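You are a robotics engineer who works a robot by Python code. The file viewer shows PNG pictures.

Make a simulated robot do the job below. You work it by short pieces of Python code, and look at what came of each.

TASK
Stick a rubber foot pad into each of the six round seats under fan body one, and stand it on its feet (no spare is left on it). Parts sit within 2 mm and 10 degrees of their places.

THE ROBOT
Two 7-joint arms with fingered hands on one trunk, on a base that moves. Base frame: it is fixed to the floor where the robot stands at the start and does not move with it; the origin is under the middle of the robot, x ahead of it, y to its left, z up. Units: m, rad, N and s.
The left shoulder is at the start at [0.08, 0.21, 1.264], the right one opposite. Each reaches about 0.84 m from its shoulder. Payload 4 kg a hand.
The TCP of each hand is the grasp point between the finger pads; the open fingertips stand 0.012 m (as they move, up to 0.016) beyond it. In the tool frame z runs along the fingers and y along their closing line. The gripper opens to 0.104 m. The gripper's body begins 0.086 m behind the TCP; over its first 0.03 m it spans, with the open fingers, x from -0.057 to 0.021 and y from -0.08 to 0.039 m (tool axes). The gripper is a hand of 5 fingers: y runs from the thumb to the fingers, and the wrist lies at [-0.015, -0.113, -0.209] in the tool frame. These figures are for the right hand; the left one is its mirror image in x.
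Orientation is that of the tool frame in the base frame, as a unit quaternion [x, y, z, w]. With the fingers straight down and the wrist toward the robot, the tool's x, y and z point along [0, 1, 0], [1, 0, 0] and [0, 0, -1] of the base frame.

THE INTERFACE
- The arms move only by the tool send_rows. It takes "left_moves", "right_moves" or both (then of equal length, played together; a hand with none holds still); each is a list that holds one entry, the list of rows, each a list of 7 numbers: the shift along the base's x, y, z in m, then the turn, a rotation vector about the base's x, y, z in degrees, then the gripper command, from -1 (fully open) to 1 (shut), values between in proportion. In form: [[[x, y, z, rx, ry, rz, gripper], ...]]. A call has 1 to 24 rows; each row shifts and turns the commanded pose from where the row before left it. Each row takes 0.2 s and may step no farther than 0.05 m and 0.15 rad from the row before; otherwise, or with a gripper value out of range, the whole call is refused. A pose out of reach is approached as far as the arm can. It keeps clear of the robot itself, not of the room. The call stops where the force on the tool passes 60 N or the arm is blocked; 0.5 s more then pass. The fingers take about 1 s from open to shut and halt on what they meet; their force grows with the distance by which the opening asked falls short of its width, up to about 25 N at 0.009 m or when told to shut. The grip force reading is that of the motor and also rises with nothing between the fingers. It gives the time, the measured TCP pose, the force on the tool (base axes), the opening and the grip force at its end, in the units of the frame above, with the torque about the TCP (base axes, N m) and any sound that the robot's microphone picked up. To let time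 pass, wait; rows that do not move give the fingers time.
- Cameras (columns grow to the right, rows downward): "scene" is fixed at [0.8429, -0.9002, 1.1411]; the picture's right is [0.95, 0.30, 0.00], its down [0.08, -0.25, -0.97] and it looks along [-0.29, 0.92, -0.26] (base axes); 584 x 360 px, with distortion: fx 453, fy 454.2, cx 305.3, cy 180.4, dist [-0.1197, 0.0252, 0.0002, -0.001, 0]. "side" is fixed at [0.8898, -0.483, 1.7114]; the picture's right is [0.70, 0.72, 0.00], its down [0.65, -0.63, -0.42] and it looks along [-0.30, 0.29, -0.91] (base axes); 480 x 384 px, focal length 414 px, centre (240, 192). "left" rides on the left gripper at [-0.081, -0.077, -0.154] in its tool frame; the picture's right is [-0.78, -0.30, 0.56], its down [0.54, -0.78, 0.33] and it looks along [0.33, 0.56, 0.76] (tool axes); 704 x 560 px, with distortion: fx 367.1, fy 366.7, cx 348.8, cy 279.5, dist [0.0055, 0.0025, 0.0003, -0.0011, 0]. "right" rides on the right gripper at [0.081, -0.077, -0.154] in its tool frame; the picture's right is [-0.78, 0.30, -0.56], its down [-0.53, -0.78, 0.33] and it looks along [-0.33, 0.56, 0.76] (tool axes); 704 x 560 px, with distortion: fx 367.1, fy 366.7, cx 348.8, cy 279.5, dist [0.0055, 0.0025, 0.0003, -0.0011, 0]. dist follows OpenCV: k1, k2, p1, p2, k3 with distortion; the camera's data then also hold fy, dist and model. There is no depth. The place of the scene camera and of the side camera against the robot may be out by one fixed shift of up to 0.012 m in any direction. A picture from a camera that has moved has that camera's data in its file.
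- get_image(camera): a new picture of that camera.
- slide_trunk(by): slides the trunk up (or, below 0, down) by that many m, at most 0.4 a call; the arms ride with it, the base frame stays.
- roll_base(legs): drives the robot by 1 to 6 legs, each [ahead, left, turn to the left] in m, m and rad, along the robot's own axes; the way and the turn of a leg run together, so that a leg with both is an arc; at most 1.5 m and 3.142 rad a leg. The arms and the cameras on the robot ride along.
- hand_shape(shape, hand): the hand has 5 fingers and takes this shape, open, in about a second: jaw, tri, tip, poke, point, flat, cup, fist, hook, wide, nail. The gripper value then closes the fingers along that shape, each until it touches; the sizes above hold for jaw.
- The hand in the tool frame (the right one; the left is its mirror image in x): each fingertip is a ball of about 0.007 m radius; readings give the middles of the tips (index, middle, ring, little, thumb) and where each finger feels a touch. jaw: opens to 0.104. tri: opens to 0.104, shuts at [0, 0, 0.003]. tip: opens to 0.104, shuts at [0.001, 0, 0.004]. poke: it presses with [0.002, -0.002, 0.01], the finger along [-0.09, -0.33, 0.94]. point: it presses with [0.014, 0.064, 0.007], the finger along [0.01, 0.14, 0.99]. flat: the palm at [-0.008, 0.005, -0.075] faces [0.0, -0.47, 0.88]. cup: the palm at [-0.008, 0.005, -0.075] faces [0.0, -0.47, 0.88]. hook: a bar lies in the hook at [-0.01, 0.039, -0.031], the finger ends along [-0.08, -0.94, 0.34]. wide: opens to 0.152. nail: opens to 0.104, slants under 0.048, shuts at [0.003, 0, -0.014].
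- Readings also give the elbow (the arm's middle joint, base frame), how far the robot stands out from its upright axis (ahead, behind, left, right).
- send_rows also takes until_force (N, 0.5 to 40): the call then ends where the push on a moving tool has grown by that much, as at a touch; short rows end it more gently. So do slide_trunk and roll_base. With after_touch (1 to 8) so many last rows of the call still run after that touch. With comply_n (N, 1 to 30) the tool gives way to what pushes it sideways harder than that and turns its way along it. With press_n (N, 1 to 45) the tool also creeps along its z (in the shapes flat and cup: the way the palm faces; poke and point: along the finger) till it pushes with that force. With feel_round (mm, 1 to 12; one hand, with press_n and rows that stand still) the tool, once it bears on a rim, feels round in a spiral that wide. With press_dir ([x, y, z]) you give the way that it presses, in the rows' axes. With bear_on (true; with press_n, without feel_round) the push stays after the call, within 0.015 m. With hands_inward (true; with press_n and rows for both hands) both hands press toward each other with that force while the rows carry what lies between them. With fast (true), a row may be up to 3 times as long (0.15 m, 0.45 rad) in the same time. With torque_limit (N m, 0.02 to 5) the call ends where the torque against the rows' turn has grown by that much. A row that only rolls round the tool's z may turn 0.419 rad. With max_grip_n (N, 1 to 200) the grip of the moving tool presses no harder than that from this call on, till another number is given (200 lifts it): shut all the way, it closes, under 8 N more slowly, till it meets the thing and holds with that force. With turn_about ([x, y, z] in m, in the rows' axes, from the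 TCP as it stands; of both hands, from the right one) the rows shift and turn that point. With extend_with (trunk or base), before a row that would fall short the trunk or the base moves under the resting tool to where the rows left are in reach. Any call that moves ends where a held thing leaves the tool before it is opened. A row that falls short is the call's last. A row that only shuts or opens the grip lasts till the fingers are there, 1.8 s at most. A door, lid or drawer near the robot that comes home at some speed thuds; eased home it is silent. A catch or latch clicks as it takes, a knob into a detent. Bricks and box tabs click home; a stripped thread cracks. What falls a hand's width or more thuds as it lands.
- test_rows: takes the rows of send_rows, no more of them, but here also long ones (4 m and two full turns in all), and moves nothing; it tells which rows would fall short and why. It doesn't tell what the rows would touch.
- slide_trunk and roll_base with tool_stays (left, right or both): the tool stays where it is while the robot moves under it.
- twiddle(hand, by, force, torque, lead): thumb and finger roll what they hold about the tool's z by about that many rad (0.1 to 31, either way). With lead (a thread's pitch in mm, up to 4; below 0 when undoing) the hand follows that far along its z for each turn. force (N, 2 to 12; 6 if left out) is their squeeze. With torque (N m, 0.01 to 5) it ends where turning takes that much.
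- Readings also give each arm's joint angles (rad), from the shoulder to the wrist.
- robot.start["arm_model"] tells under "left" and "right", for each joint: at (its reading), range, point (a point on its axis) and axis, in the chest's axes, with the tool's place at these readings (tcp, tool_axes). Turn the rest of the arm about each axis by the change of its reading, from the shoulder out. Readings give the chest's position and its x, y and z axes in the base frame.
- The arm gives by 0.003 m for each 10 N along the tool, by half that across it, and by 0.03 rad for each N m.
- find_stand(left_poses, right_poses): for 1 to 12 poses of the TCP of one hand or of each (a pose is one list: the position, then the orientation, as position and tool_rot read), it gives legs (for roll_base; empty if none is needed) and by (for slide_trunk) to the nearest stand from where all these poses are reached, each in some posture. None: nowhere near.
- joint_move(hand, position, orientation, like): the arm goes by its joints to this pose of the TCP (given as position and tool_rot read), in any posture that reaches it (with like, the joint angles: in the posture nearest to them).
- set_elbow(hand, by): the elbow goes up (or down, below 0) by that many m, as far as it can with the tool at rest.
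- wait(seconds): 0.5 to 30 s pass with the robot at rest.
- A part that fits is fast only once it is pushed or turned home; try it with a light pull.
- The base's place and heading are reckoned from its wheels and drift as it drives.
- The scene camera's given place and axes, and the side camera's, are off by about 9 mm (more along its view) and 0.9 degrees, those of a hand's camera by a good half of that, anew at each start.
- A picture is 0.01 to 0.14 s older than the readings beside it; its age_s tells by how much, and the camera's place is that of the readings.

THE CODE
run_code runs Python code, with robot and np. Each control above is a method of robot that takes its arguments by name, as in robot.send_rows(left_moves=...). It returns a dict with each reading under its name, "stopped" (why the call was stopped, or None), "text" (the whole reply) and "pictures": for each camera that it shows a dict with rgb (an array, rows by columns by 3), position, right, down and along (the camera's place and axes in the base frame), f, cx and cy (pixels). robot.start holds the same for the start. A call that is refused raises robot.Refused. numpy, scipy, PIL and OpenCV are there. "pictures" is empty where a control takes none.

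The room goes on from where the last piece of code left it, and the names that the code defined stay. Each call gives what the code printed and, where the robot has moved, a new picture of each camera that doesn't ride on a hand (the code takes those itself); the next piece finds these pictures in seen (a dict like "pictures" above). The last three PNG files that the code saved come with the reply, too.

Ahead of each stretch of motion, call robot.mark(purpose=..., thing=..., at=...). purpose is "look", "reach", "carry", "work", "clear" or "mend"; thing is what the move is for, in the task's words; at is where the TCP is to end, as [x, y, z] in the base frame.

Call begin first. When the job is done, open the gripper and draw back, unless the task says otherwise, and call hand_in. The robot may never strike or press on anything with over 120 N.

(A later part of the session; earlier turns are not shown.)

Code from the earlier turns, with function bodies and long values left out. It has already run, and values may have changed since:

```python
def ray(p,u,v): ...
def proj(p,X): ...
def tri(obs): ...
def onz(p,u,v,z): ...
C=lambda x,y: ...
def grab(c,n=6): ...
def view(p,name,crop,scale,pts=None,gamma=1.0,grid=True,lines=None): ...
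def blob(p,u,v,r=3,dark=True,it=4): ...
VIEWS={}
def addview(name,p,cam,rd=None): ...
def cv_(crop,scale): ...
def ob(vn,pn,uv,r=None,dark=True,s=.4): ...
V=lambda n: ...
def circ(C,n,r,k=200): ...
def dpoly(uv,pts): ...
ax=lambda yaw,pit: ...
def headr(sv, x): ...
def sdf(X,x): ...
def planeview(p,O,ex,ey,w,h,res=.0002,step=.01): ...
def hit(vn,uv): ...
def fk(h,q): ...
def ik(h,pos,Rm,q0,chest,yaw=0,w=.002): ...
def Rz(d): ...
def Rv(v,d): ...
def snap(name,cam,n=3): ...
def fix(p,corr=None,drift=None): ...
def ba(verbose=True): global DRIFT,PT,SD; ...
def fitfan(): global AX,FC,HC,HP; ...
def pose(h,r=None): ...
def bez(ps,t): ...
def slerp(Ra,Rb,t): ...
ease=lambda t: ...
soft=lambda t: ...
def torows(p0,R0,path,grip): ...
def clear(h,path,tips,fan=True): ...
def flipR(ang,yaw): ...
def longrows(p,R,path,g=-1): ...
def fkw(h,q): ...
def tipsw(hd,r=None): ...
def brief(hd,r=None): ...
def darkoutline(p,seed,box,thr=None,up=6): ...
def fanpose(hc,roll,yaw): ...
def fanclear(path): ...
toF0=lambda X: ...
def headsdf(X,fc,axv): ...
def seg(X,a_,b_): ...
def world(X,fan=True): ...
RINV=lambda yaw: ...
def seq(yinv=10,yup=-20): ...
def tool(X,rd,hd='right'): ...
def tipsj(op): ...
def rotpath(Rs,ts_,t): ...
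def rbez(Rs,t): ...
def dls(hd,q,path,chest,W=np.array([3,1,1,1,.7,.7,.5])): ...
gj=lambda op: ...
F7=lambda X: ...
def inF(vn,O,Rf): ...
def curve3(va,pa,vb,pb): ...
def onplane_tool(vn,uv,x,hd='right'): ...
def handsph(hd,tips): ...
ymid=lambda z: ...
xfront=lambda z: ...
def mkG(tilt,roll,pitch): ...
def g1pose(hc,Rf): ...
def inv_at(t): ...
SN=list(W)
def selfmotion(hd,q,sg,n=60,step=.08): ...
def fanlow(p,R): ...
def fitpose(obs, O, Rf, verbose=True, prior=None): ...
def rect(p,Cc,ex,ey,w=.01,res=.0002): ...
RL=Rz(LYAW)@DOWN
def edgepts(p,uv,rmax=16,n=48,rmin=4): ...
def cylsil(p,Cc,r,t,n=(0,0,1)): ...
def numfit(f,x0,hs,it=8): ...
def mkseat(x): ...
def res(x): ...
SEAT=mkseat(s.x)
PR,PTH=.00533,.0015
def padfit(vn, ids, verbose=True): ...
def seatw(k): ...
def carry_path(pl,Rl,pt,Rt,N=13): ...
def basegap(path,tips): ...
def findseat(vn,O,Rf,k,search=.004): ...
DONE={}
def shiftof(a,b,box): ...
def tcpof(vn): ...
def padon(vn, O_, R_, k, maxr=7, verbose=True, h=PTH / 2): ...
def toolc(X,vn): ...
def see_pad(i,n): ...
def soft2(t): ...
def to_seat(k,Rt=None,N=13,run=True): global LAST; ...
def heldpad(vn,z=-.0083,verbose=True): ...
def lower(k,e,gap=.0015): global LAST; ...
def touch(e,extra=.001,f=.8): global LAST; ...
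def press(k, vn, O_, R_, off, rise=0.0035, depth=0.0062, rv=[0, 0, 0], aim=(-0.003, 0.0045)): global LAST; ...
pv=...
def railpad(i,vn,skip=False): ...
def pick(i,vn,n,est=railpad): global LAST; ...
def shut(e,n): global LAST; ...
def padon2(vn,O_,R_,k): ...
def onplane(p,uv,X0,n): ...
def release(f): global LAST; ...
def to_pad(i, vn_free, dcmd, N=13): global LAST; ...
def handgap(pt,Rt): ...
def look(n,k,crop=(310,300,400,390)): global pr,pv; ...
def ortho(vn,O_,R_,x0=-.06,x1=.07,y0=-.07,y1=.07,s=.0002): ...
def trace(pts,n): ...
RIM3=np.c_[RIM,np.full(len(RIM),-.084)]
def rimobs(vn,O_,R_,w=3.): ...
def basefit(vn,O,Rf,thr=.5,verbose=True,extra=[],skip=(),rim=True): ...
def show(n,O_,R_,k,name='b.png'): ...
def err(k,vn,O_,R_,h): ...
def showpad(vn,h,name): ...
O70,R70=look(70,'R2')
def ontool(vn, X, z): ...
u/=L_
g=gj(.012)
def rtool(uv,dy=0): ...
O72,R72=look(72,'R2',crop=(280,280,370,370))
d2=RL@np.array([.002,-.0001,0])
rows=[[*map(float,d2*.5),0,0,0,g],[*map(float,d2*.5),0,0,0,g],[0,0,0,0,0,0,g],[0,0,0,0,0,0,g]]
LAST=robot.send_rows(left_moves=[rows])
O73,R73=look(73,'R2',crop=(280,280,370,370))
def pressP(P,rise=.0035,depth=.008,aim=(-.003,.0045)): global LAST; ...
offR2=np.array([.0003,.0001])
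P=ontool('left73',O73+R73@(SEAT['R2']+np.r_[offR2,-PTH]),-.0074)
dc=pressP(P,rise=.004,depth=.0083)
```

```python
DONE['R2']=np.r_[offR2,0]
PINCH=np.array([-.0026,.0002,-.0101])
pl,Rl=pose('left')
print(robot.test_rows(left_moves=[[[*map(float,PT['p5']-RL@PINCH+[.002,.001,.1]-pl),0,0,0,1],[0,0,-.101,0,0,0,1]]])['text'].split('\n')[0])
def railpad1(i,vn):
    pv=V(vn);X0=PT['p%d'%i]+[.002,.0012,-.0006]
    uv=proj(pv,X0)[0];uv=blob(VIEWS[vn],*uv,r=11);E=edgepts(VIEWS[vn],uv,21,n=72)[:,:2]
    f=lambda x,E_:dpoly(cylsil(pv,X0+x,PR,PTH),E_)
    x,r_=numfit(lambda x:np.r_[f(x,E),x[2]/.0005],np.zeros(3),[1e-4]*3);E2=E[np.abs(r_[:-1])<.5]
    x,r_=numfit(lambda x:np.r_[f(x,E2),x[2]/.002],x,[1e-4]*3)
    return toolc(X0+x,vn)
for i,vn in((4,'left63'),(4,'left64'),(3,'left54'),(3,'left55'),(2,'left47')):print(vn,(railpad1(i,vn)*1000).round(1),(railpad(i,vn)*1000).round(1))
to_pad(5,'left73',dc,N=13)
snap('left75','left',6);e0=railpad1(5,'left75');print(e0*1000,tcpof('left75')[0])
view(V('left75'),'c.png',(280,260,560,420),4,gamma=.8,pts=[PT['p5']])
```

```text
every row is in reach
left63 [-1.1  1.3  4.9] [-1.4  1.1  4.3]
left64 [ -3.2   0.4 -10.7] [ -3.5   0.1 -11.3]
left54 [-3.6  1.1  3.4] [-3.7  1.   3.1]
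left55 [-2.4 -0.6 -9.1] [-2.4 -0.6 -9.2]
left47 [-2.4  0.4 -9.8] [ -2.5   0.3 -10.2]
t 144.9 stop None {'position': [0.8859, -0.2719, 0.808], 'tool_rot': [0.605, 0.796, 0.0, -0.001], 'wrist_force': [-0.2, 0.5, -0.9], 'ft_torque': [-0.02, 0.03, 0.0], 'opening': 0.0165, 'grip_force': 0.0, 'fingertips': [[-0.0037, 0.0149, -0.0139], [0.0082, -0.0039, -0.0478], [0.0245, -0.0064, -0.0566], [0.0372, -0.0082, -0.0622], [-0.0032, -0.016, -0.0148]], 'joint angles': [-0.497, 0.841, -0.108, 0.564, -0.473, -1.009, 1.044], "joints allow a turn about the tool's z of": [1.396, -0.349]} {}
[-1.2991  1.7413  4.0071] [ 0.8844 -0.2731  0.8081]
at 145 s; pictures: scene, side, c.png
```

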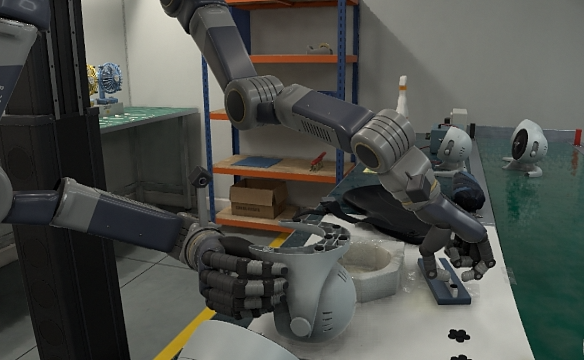

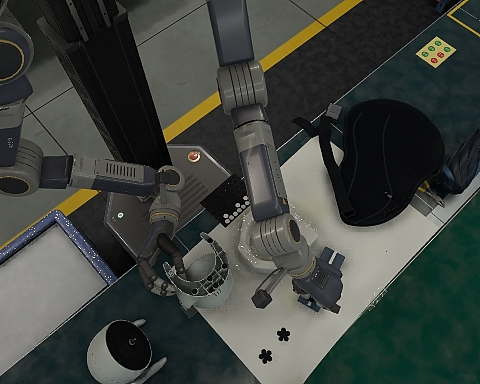

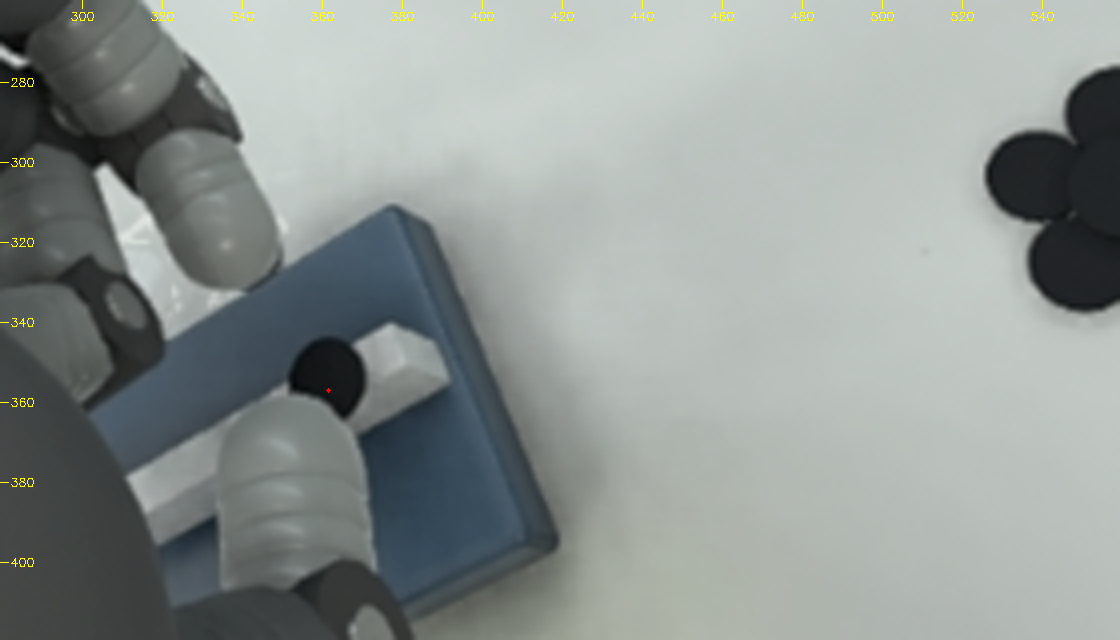

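```python
est5=lambda i,vn:(lambda q:q+np.array([-.0003,-.0003,-.0006]))(railpad1(i,vn))
e=pick(5,'left75',76,est=est5);print(tcpof('left76')[0],LAST['left_position'])
if np.all(np.abs(e-PINCH)<.0025) and abs(LAST['left_position'][2]-.7955)<.002: shut(e,77)
```

```text
move [  0.9   1.3 -13.5]
pad in tool [ -2.1  -1.1 -10.8]
[ 0.8874 -0.2735  0.7956] [0.8867, -0.272, 0.7954]
t 147.6 stop None {'position': [0.8858, -0.2729, 0.7958], 'tool_rot': [0.605, 0.796, 0.0, 0.0], 'wrist_force': [0.0, -0.1, 1.0], 'mean force': [-0.25, -0.25, 0.62], 'ft_torque': [0.03, -0.01, -0.03], 'opening': 0.0063, 'grip_force': 3.0, 'fingertips': [[-0.0042, 0.0078, -0.0145], [0.0082, -0.0037, -0.0523], [0.0253, -0.0067, -0.0595], [0.0366, -0.0083, -0.0653], [-0.0033, -0.0129, -0.0156]], 'touch': [[-0.0019, 0.0032, -0.0108], None, None, None, [-0.0016, -0.0082, -0.0105]], 'joint angles': [-0.496, 0.855, -0.113, 0.496, -0.485, -0.962, 1.073], "joints allow a turn about the tool's z of": [1.396, -0.349]} {}
at 148 s; pictures: scene, side, a.png, b.png
```

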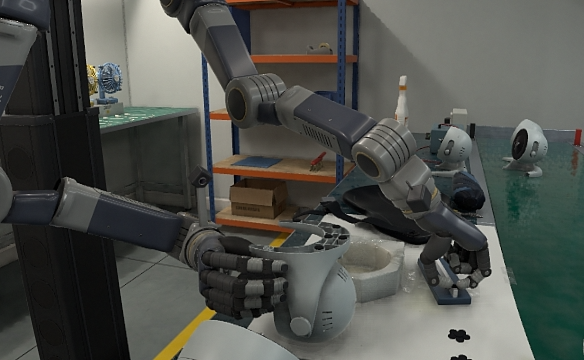

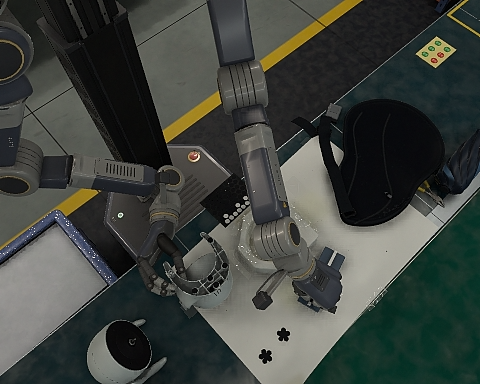

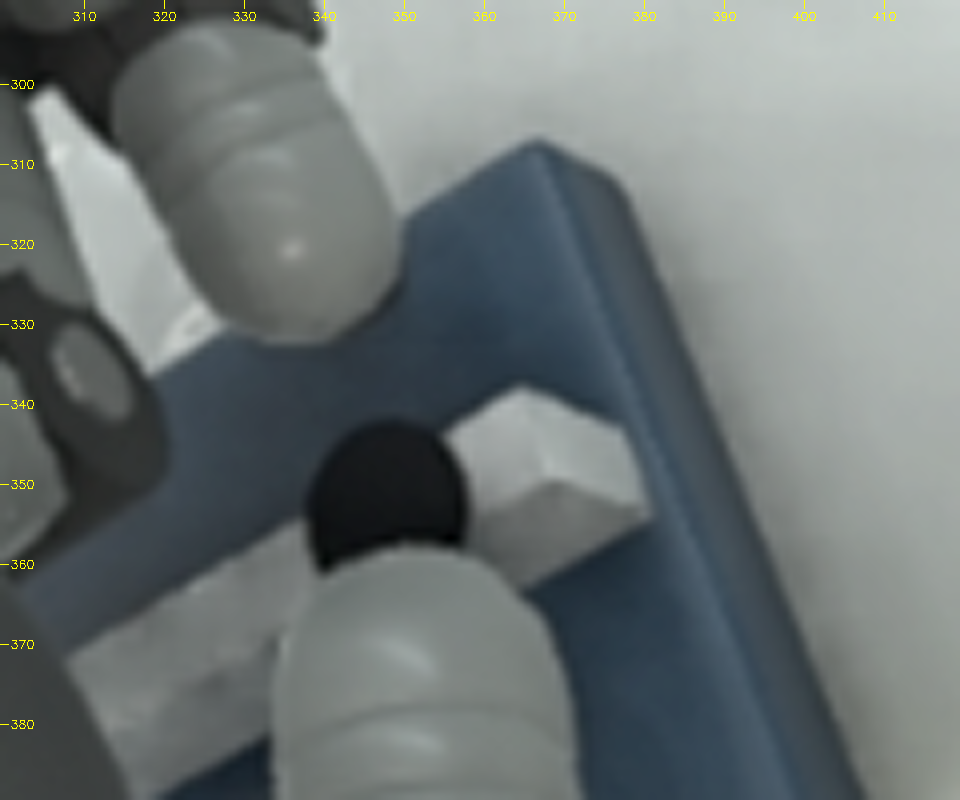

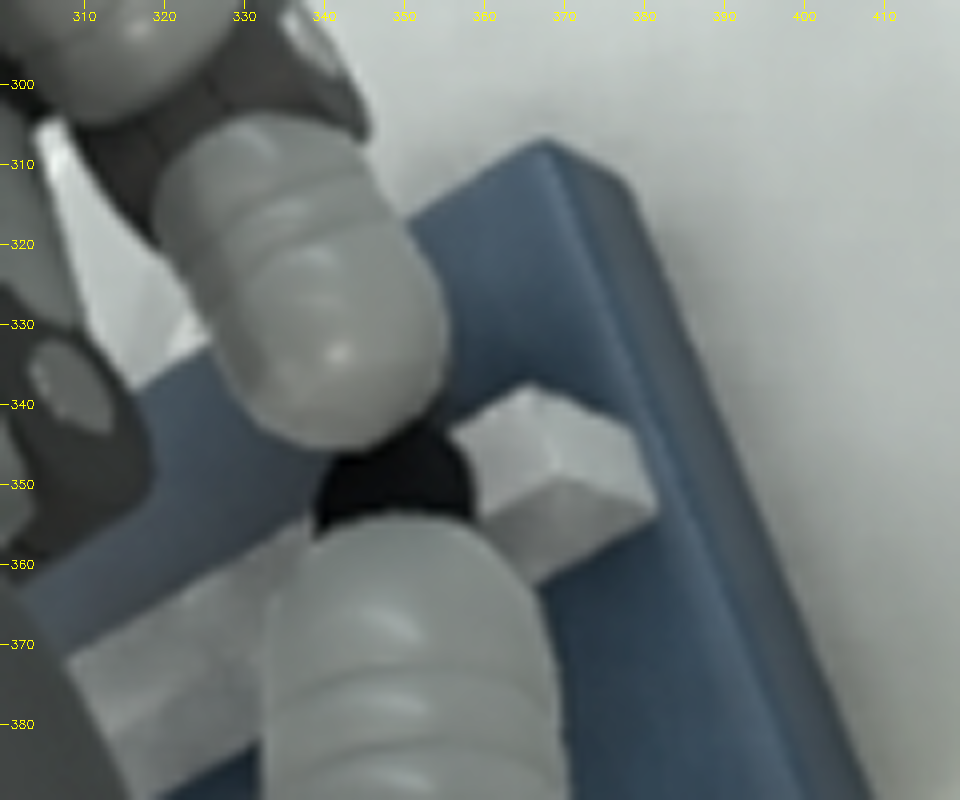

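```python
OF,RF=O70+[0,0,-.0015],R70
HOV=np.array([-.0018,-.0005,.005])
to_seat('R1',N=14,run=False)
to_seat('R1',N=14)
O78,R78=look(78,'R1');h=heldpad('left78');e=err('R1','left78',O78,R78,h)
p=V('left78');view(p,'b.png',(290,220,440,440),4,gamma=.8,pts=list(O78+RIM3@R78.T),lines=[circ(O78+R78@SEAT[j],R78[:,2],.0062) for j in SN])
showpad('left78',h,'c.png')
```

```text
every row is in reach
left fingertips at the last pose, as now bent (base frame): [[0.678, -0.459, 0.939], [0.663, -0.45, 0.977], [0.656, -0.435, 0.985], [0.652, -0.424, 0.99], [0.658, -0.463, 0.941]]
[[ 0.885 -0.274  0.826]
 [ 0.879 -0.279  0.849]
 [ 0.866 -0.289  0.876]
 [ 0.843 -0.306  0.903]
 [ 0.812 -0.329  0.926]
 [ 0.777 -0.356  0.942]
 [ 0.742 -0.383  0.952]
 [ 0.713 -0.408  0.955]
 [ 0.692 -0.429  0.953]
 [ 0.679 -0.443  0.947]
 [ 0.672 -0.451  0.94 ]
 [ 0.669 -0.456  0.934]
 [ 0.668 -0.457  0.929]
 [ 0.668 -0.457  0.926]]
t 151.3 stop None {'position': [0.6683, -0.4573, 0.9245], 'tool_rot': [0.605, 0.796, 0.0, -0.001], 'wrist_force': [0.3, -0.1, 1.0], 'ft_torque': [-0.01, -0.01, -0.03], 'opening': 0.006, 'grip_force': 3.0, 'fingertips': [[-0.0032, 0.0071, -0.0136], [0.0084, -0.0041, -0.0523], [0.025, -0.0062, -0.0596], [0.0366, -0.007, -0.0668], [-0.0033, -0.0129, -0.0156]], 'touch': [[-0.001, 0.002, -0.0102], None, None, None, [-0.0015, -0.0077, -0.0093]], 'joint angles': [-1.014, 0.84, -0.183, 0.963, -0.504, -1.674, 1.339], "joints allow a turn about the tool's z of": [2.793, -0.698]} {}
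{'R1': 0.47, 'R2': 54} res px {'R2': [0.1, -0.0]} rim 18 0.23
R1 [-1.8 -1.4  4.3] world [ 0.6677 -0.4589  0.9204] [ 0.008 -0.038 -0.999]
held pad [-1.79 -0.38] 39 / 58 0.22 px [349.8 353.5]
to go (tool) mm [-0.95 -1.41 10.27]
at 151 s; pictures: scene, side, a.png, b.png, c.png
```

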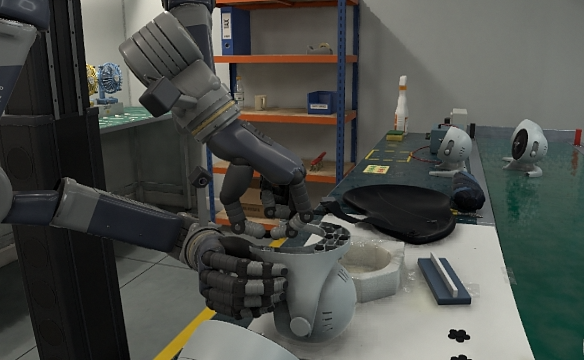

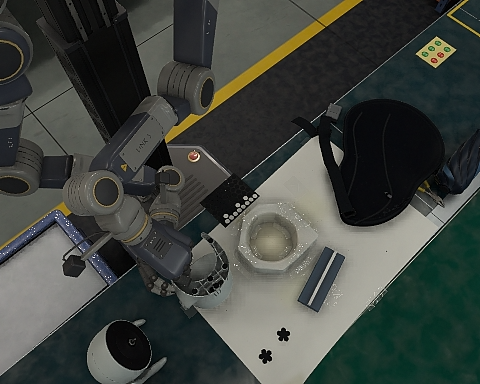

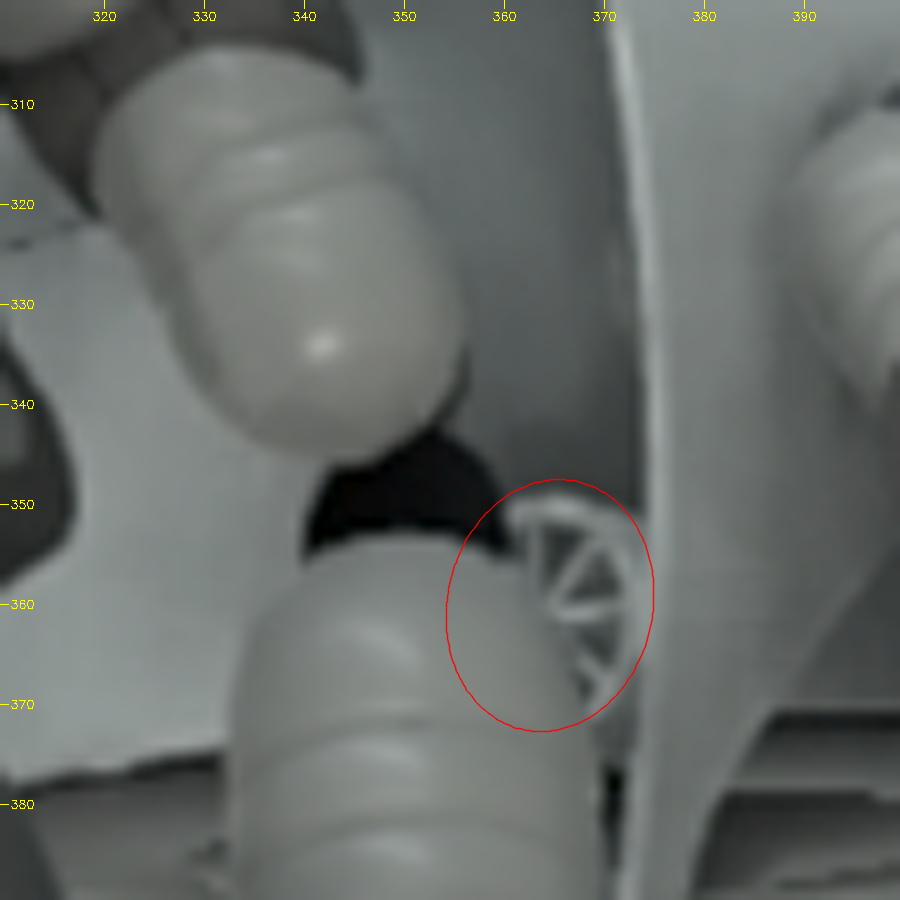

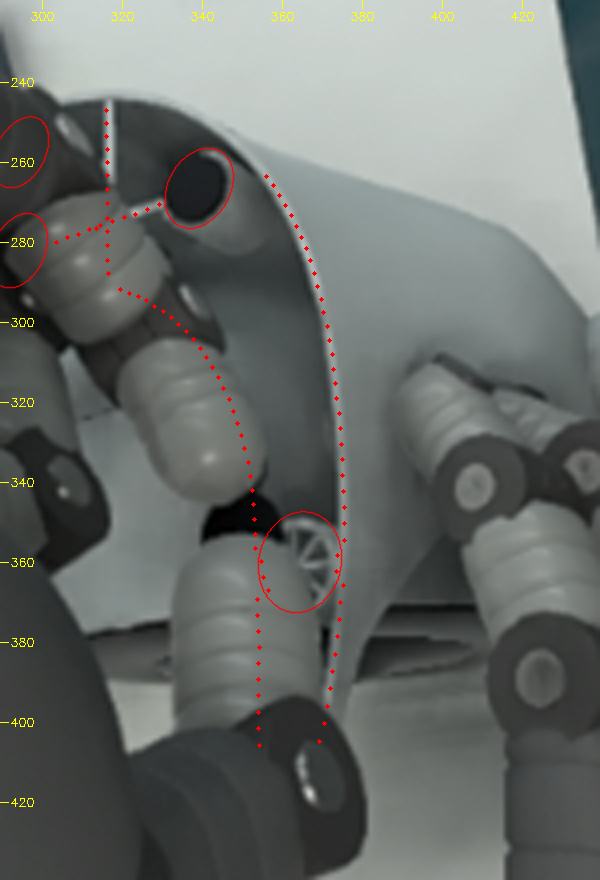

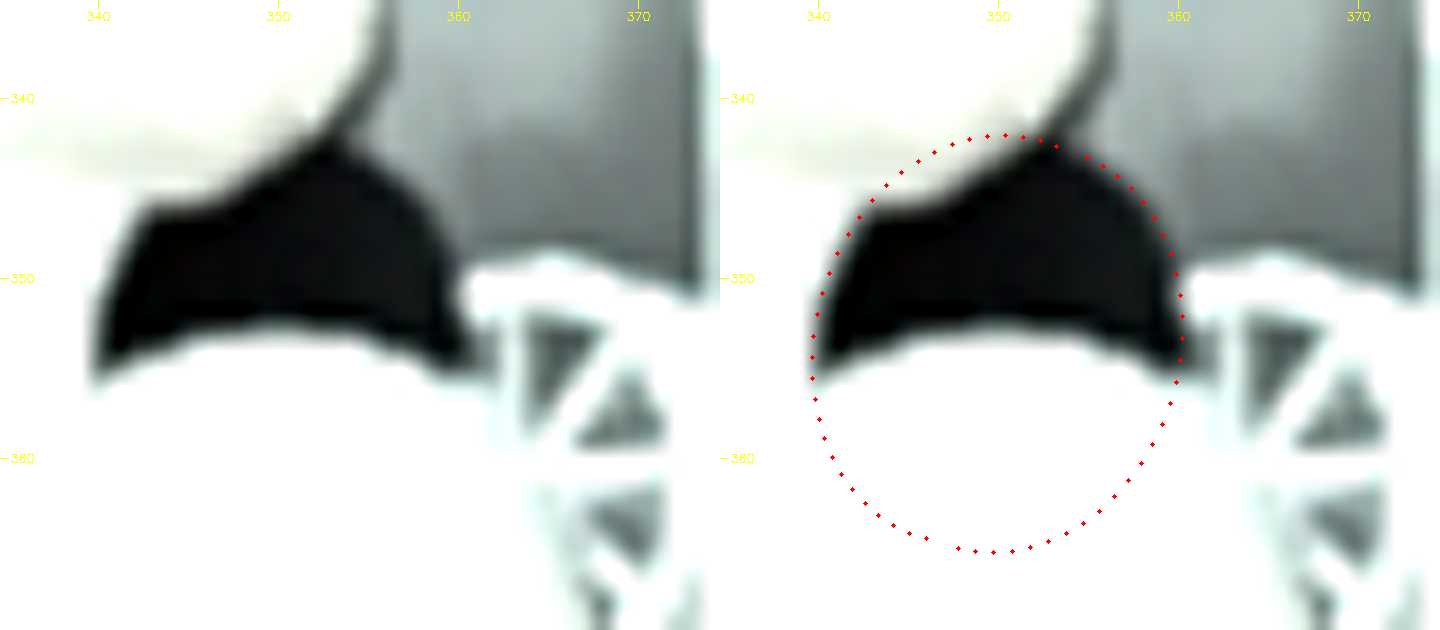

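```python
Xs=onplane(pv,(363.6,361.1),O78+R78@SEAT['R1'],R78[:,2]);dl=R78.T@(Xs-O78)-SEAT['R1'];print(dl*1000)
SEAT_R1_0=SEAT['R1'].copy();SEAT['R1']=SEAT['R1']+dl*[1,1,0]
LAND=np.array([.0007,-.0003]);h78=h;OF,RF=O78,R78
e=err('R1','left78',O78,R78,h78)
lower('R1',e)
O79,R79=look(79,'R1');h=heldpad('left79');e=err('R1','left79',O79,R79,h78);print('seat px',proj(pv,O79+R79@SEAT['R1']))
```

```text
[ 0.5144  0.4631 -0.    ]
to go (tool) mm [-0.15 -1.06 10.3 ]
t 152.4 stop None {'position': [0.6695, -0.4573, 0.9149], 'tool_rot': [0.605, 0.796, 0.0, -0.001], 'wrist_force': [0.4, 0.7, 0.5], 'ft_torque': [-0.02, 0.01, 0.01], 'opening': 0.006, 'grip_force': 2.8, 'fingertips': [[-0.0032, 0.0071, -0.0136], [0.0084, -0.0041, -0.0523], [0.025, -0.0062, -0.0596], [0.0366, -0.007, -0.0668], [-0.0033, -0.0129, -0.0156]], 'touch': [[-0.0007, 0.0015, -0.01], None, None, None, [-0.0027, -0.0082, -0.0098]], 'joint angles': [-1.014, 0.833, -0.183, 0.948, -0.504, -1.655, 1.353], "joints allow a turn about the tool's z of": [2.793, -0.698]} {}
{'R1': 0.16, 'R2': 47} res px {'R2': [0.0, 0.0]} rim 4 0.11
R1 [-1.  -0.5 -3.1] world [ 0.6692 -0.4583  0.9207] [ 0.009 -0.039 -0.999]
held pad [-1.77 -0.32] 38 / 60 0.21 px [349.7 353.4]
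to go (tool) mm [0.14 0.15 2.94]
seat px [[354.4502 356.5864]]
at 152 s; pictures: scene, side, a.png, b.png, c.png
```

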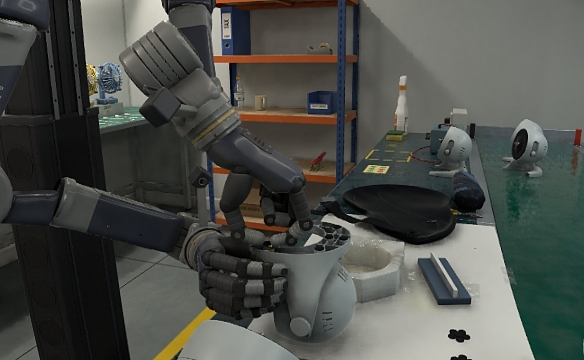

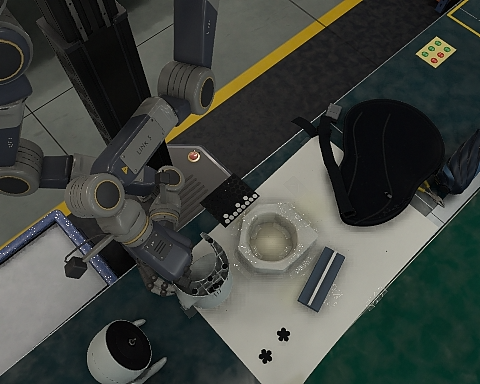

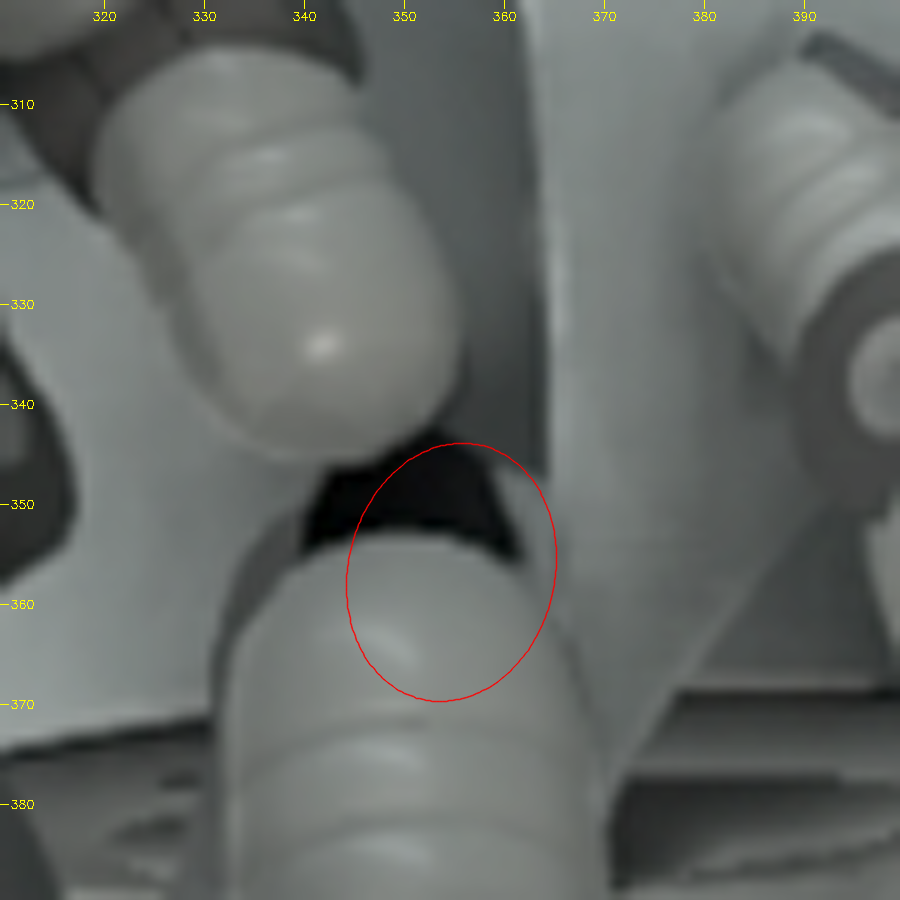

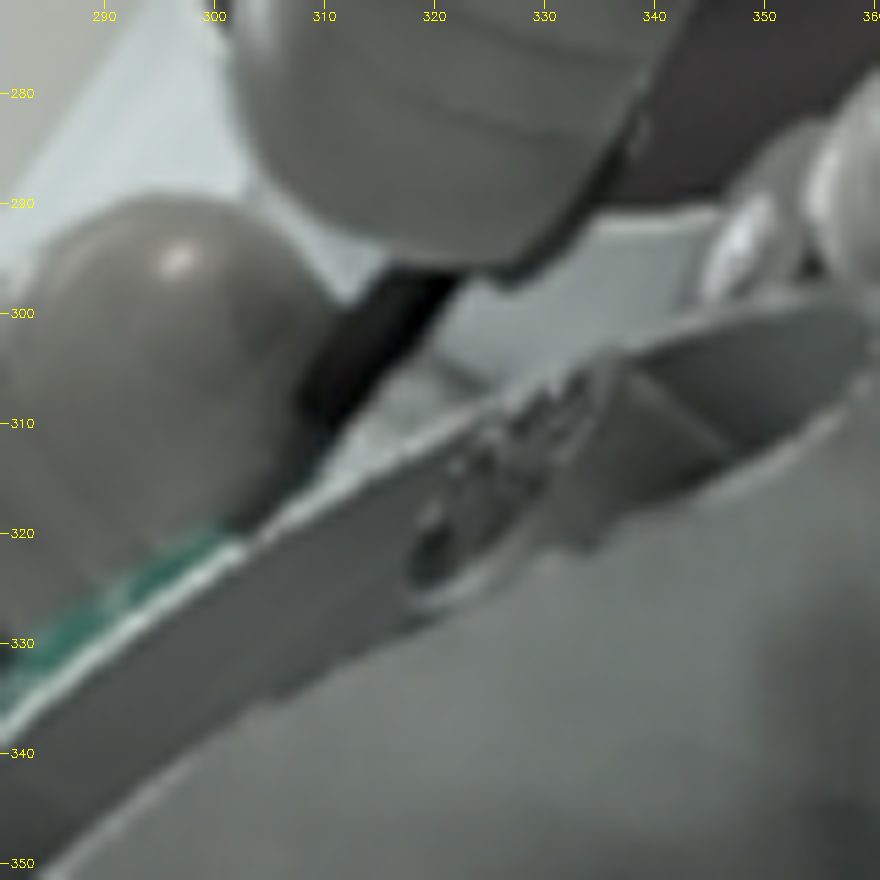

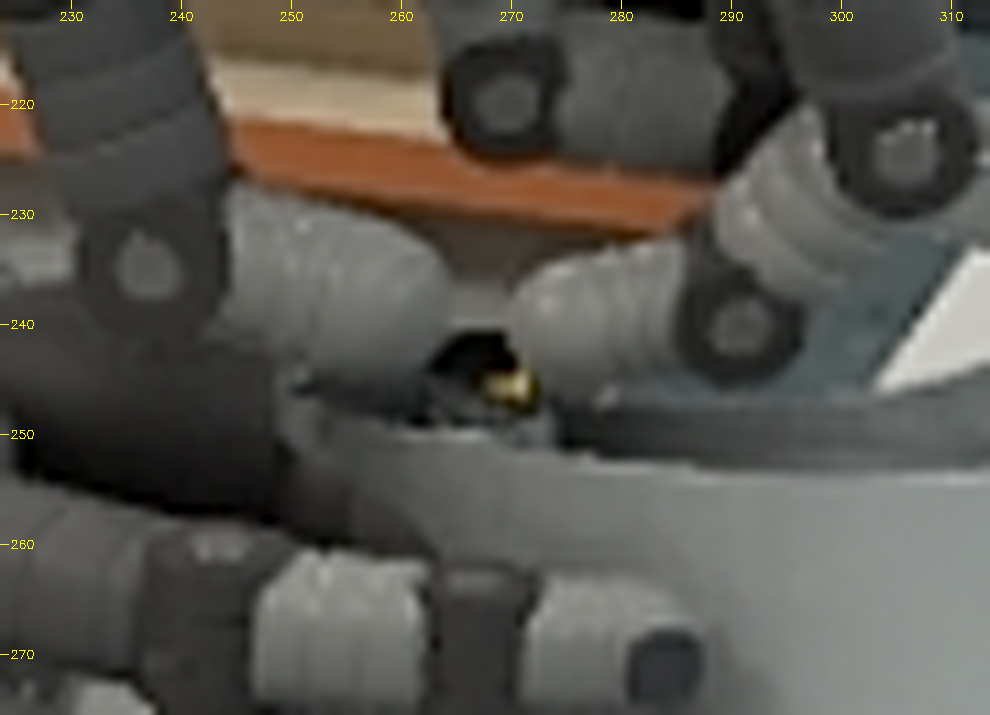

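```python
def tri2(pa,uva,pb,uvb):
    A=np.zeros((3,3));b=np.zeros(3)
    for p,uv in((pa,uva),(pb,uvb)):
        o=np.array(p['position']);r=onplane(p,uv,o+np.array(p['along']),np.array(p['along']))-o;r/=np.linalg.norm(r);M=np.eye(3)-np.outer(r,r);A+=M;b+=M@o
    return np.linalg.solve(A,b)
snap('right79','right',10);pr=V('right79');pv=V('left79')
Xp=tri2(pv,(349.7,353.4),pr,(315.7,301.3));Xs=tri2(pv,(354.2,357.),pr,(327.2,314.8))
print(toolc(Xp,'left79')*1000,toolc(Xs,'left79')*1000,(Xs-Xp)@RL*1000)
Xp2=onplane(pr,(315.7,301.3),Xp,pr['along']);Xs2=onplane(pr,(327.2,314.8),Xs,pr['along'])
view(pr,'a.png',(295,280,350,335),16,gamma=.7,lines=[circ(Xp2+[0,0,.00075],[0,0,1],PR),circ(Xp2-[0,0,.00075],[0,0,1],PR),circ(Xs2,R79[:,2],.0062)])
```

```text
[-2.5543 -1.3518 -8.5321] [-0.45   -0.8153 -0.9772] [2.1181 0.5262 7.5518]
at 152 s; pictures: a.png
```

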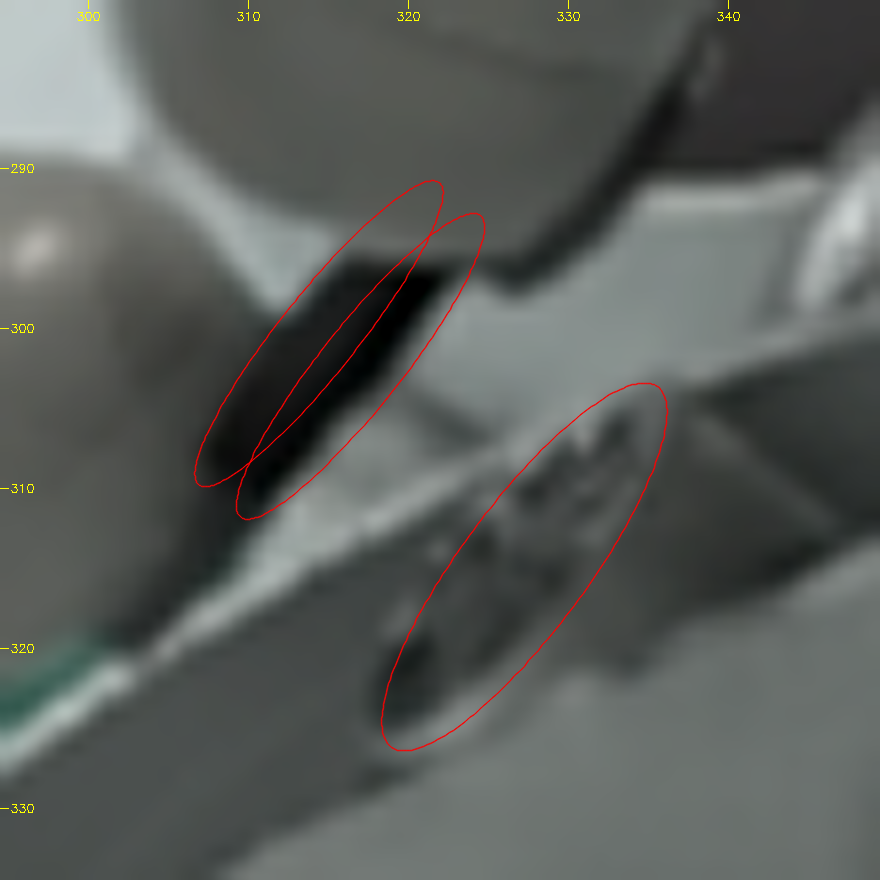

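```python
OF,RF=O79+(Xs-(O79+R79@SEAT['R1'])),R79
d=RL@np.array([.0014,.0003,0])
LAST=robot.send_rows(left_moves=[[[*map(float,d+[0,0,-.002]),0,0,0,1],[0,0,-.002,0,0,0,1],[0,0,-.0013,0,0,0,1],[0,0,0,0,0,0,1],[0,0,0,0,0,0,1]]]);brief('left')
O80,R80=look(80,'R1');h=heldpad('left80');print('seat px',proj(pv,O80+R80@SEAT['R1']))
snap('right80','right',10);view(V('right80'),'b.png',(295,280,350,335),16,gamma=.7)
```

```text
t 153.6 stop None {'position': [0.669, -0.4545, 0.9108], 'tool_rot': [0.605, 0.796, 0.0, 0.0], 'wrist_force': [0.6, 0.0, 1.4], 'mean force': [-0.1, -0.06, 0.27], 'ft_torque': [-0.02, -0.03, 0.01], 'opening': 0.006, 'grip_force': 3.2, 'fingertips': [[-0.0032, 0.0071, -0.0136], [0.0084, -0.0041, -0.0523], [0.025, -0.0062, -0.0596], [0.0366, -0.007, -0.0668], [-0.0033, -0.0129, -0.0156]], 'touch': [[-0.0031, 0.0049, -0.0088], None, None, None, [-0.0021, -0.0072, -0.0087]], 'joint angles': [-1.012, 0.82, -0.183, 0.949, -0.506, -1.646, 1.358], "joints allow a turn about the tool's z of": [2.793, -0.698]} {}
{'R1': 0.2, 'R2': 48} res px {'R2': [0.0, -0.0]} rim 7 0.19
R1 [-2.5 -0.4 -7.1] world [ 0.6696 -0.4575  0.9188] [ 0.008 -0.04  -0.999]
held pad [-1.69 -0.31] 36 / 57 0.29 px [349.6 353.5]
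seat px [[352.3541 353.4101]]
at 154 s; pictures: scene, side, a.png, c.png, b.png
```

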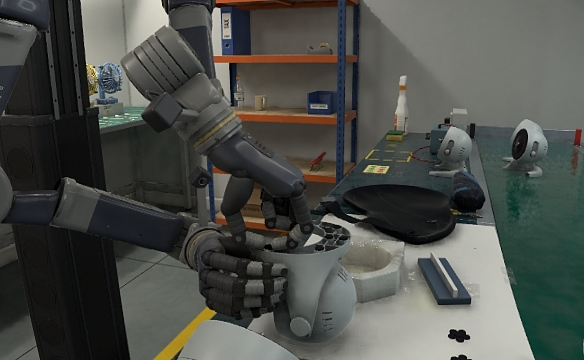

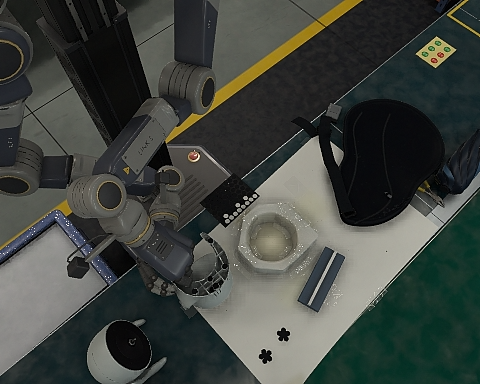

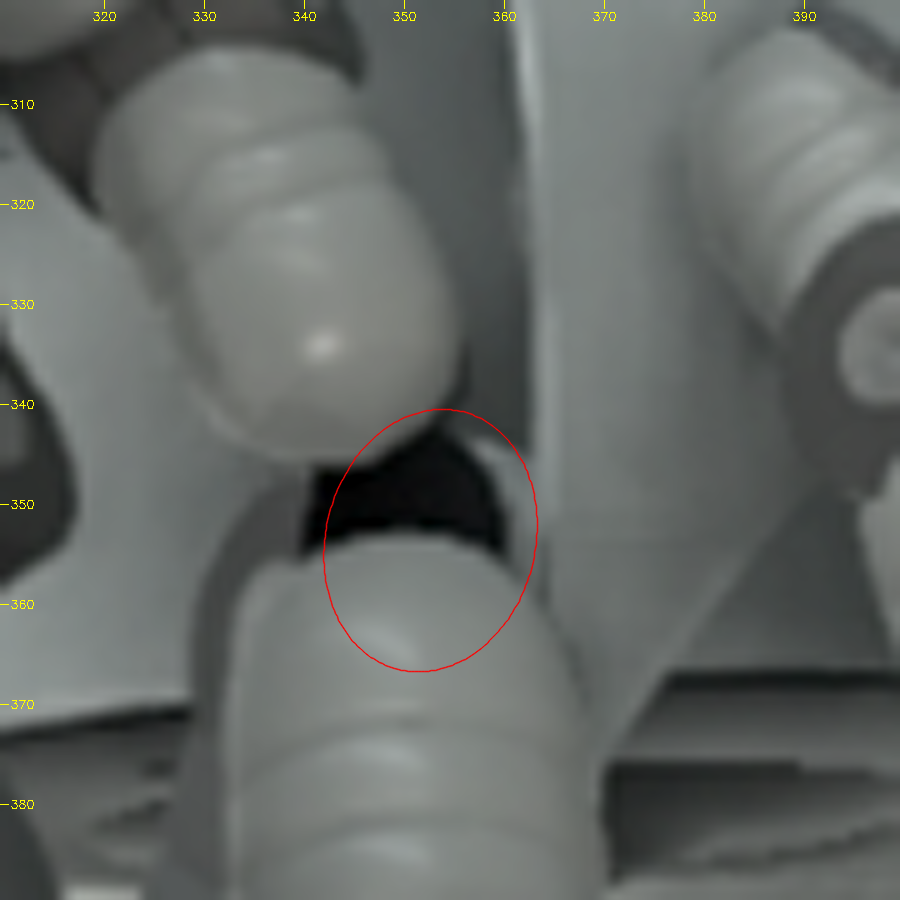

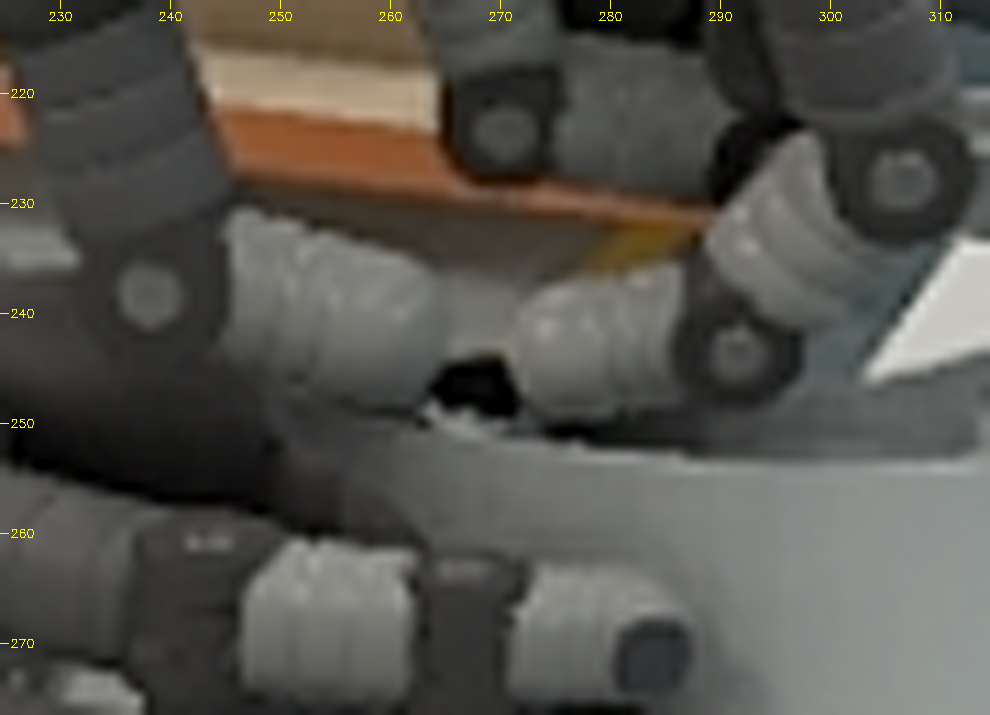

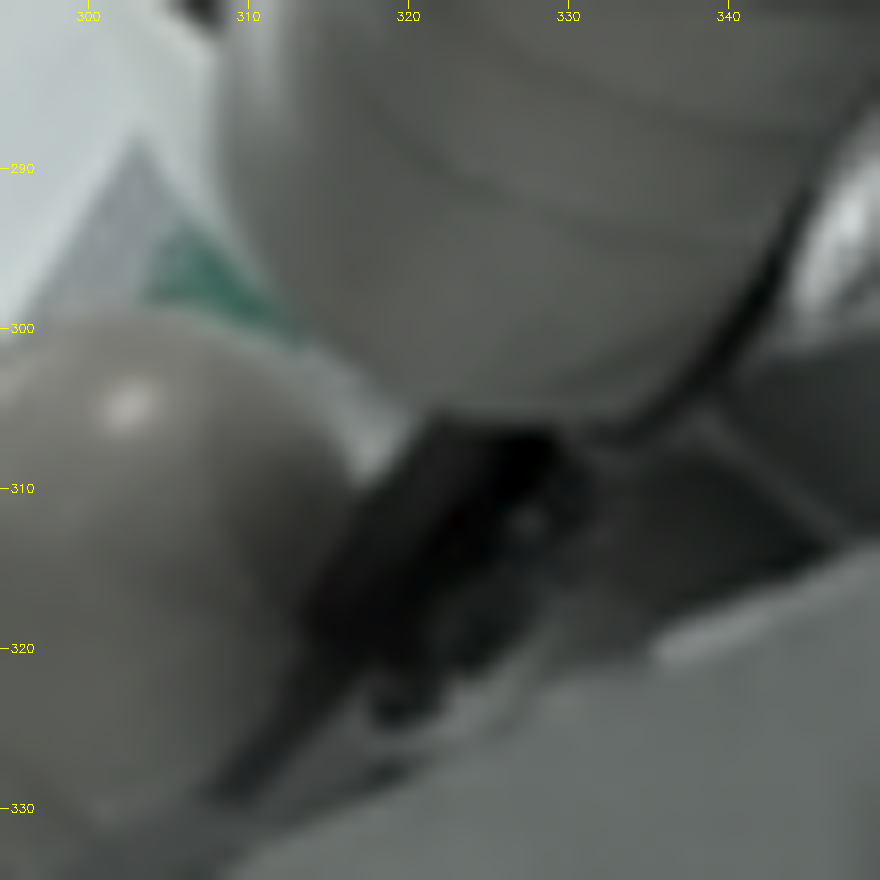

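```python
OF,RF=O80,R80
pl,Rl=pose('left');robot.mark(purpose='work',thing='rubber foot pad',at=[float(v) for v in pl+[0,0,.005]])
g=gj(.012)
LAST=robot.send_rows(left_moves=[[[0,0,-.001,0,0,0,1],[0,0,0,0,0,0,g],[0,0,.0005,0,0,0,g],[0,0,.0055,0,0,0,g],[0,0,0,0,0,0,g]]]);brief('left')
O81,R81=look(81,'R1');print(padon2('left81',O81,R81,'R1'))
snap('right81','right',10);view(V('right81'),'b.png',(295,280,350,335),16,gamma=.7)
```

```text
t 155.5 stop None {'position': [0.6684, -0.4565, 0.9174], 'tool_rot': [0.605, 0.796, 0.0, -0.001], 'wrist_force': [0.3, 0.5, 0.0], 'ft_torque': [-0.01, -0.02, 0.01], 'opening': 0.0117, 'grip_force': 0.0, 'fingertips': [[-0.0029, 0.0127, -0.0138], [0.0082, -0.0032, -0.0496], [0.0249, -0.0064, -0.0577], [0.037, -0.0076, -0.0631], [-0.0041, -0.0146, -0.0156]], 'joint angles': [-1.012, 0.826, -0.183, 0.958, -0.506, -1.656, 1.349], "joints allow a turn about the tool's z of": [2.793, -0.698]} {}
{'R1': 0.15, 'R2': 47} res px {'R2': [0.0, -0.0]} rim 5 0.13
R1 [-2.3 -0.6 -2.8] world [ 0.669  -0.458   0.9186] [ 0.011 -0.039 -0.999]
(array([ 0.0007, -0.0004]), 49)
at 155 s; pictures: scene, side, a.png, c.png, b.png
```

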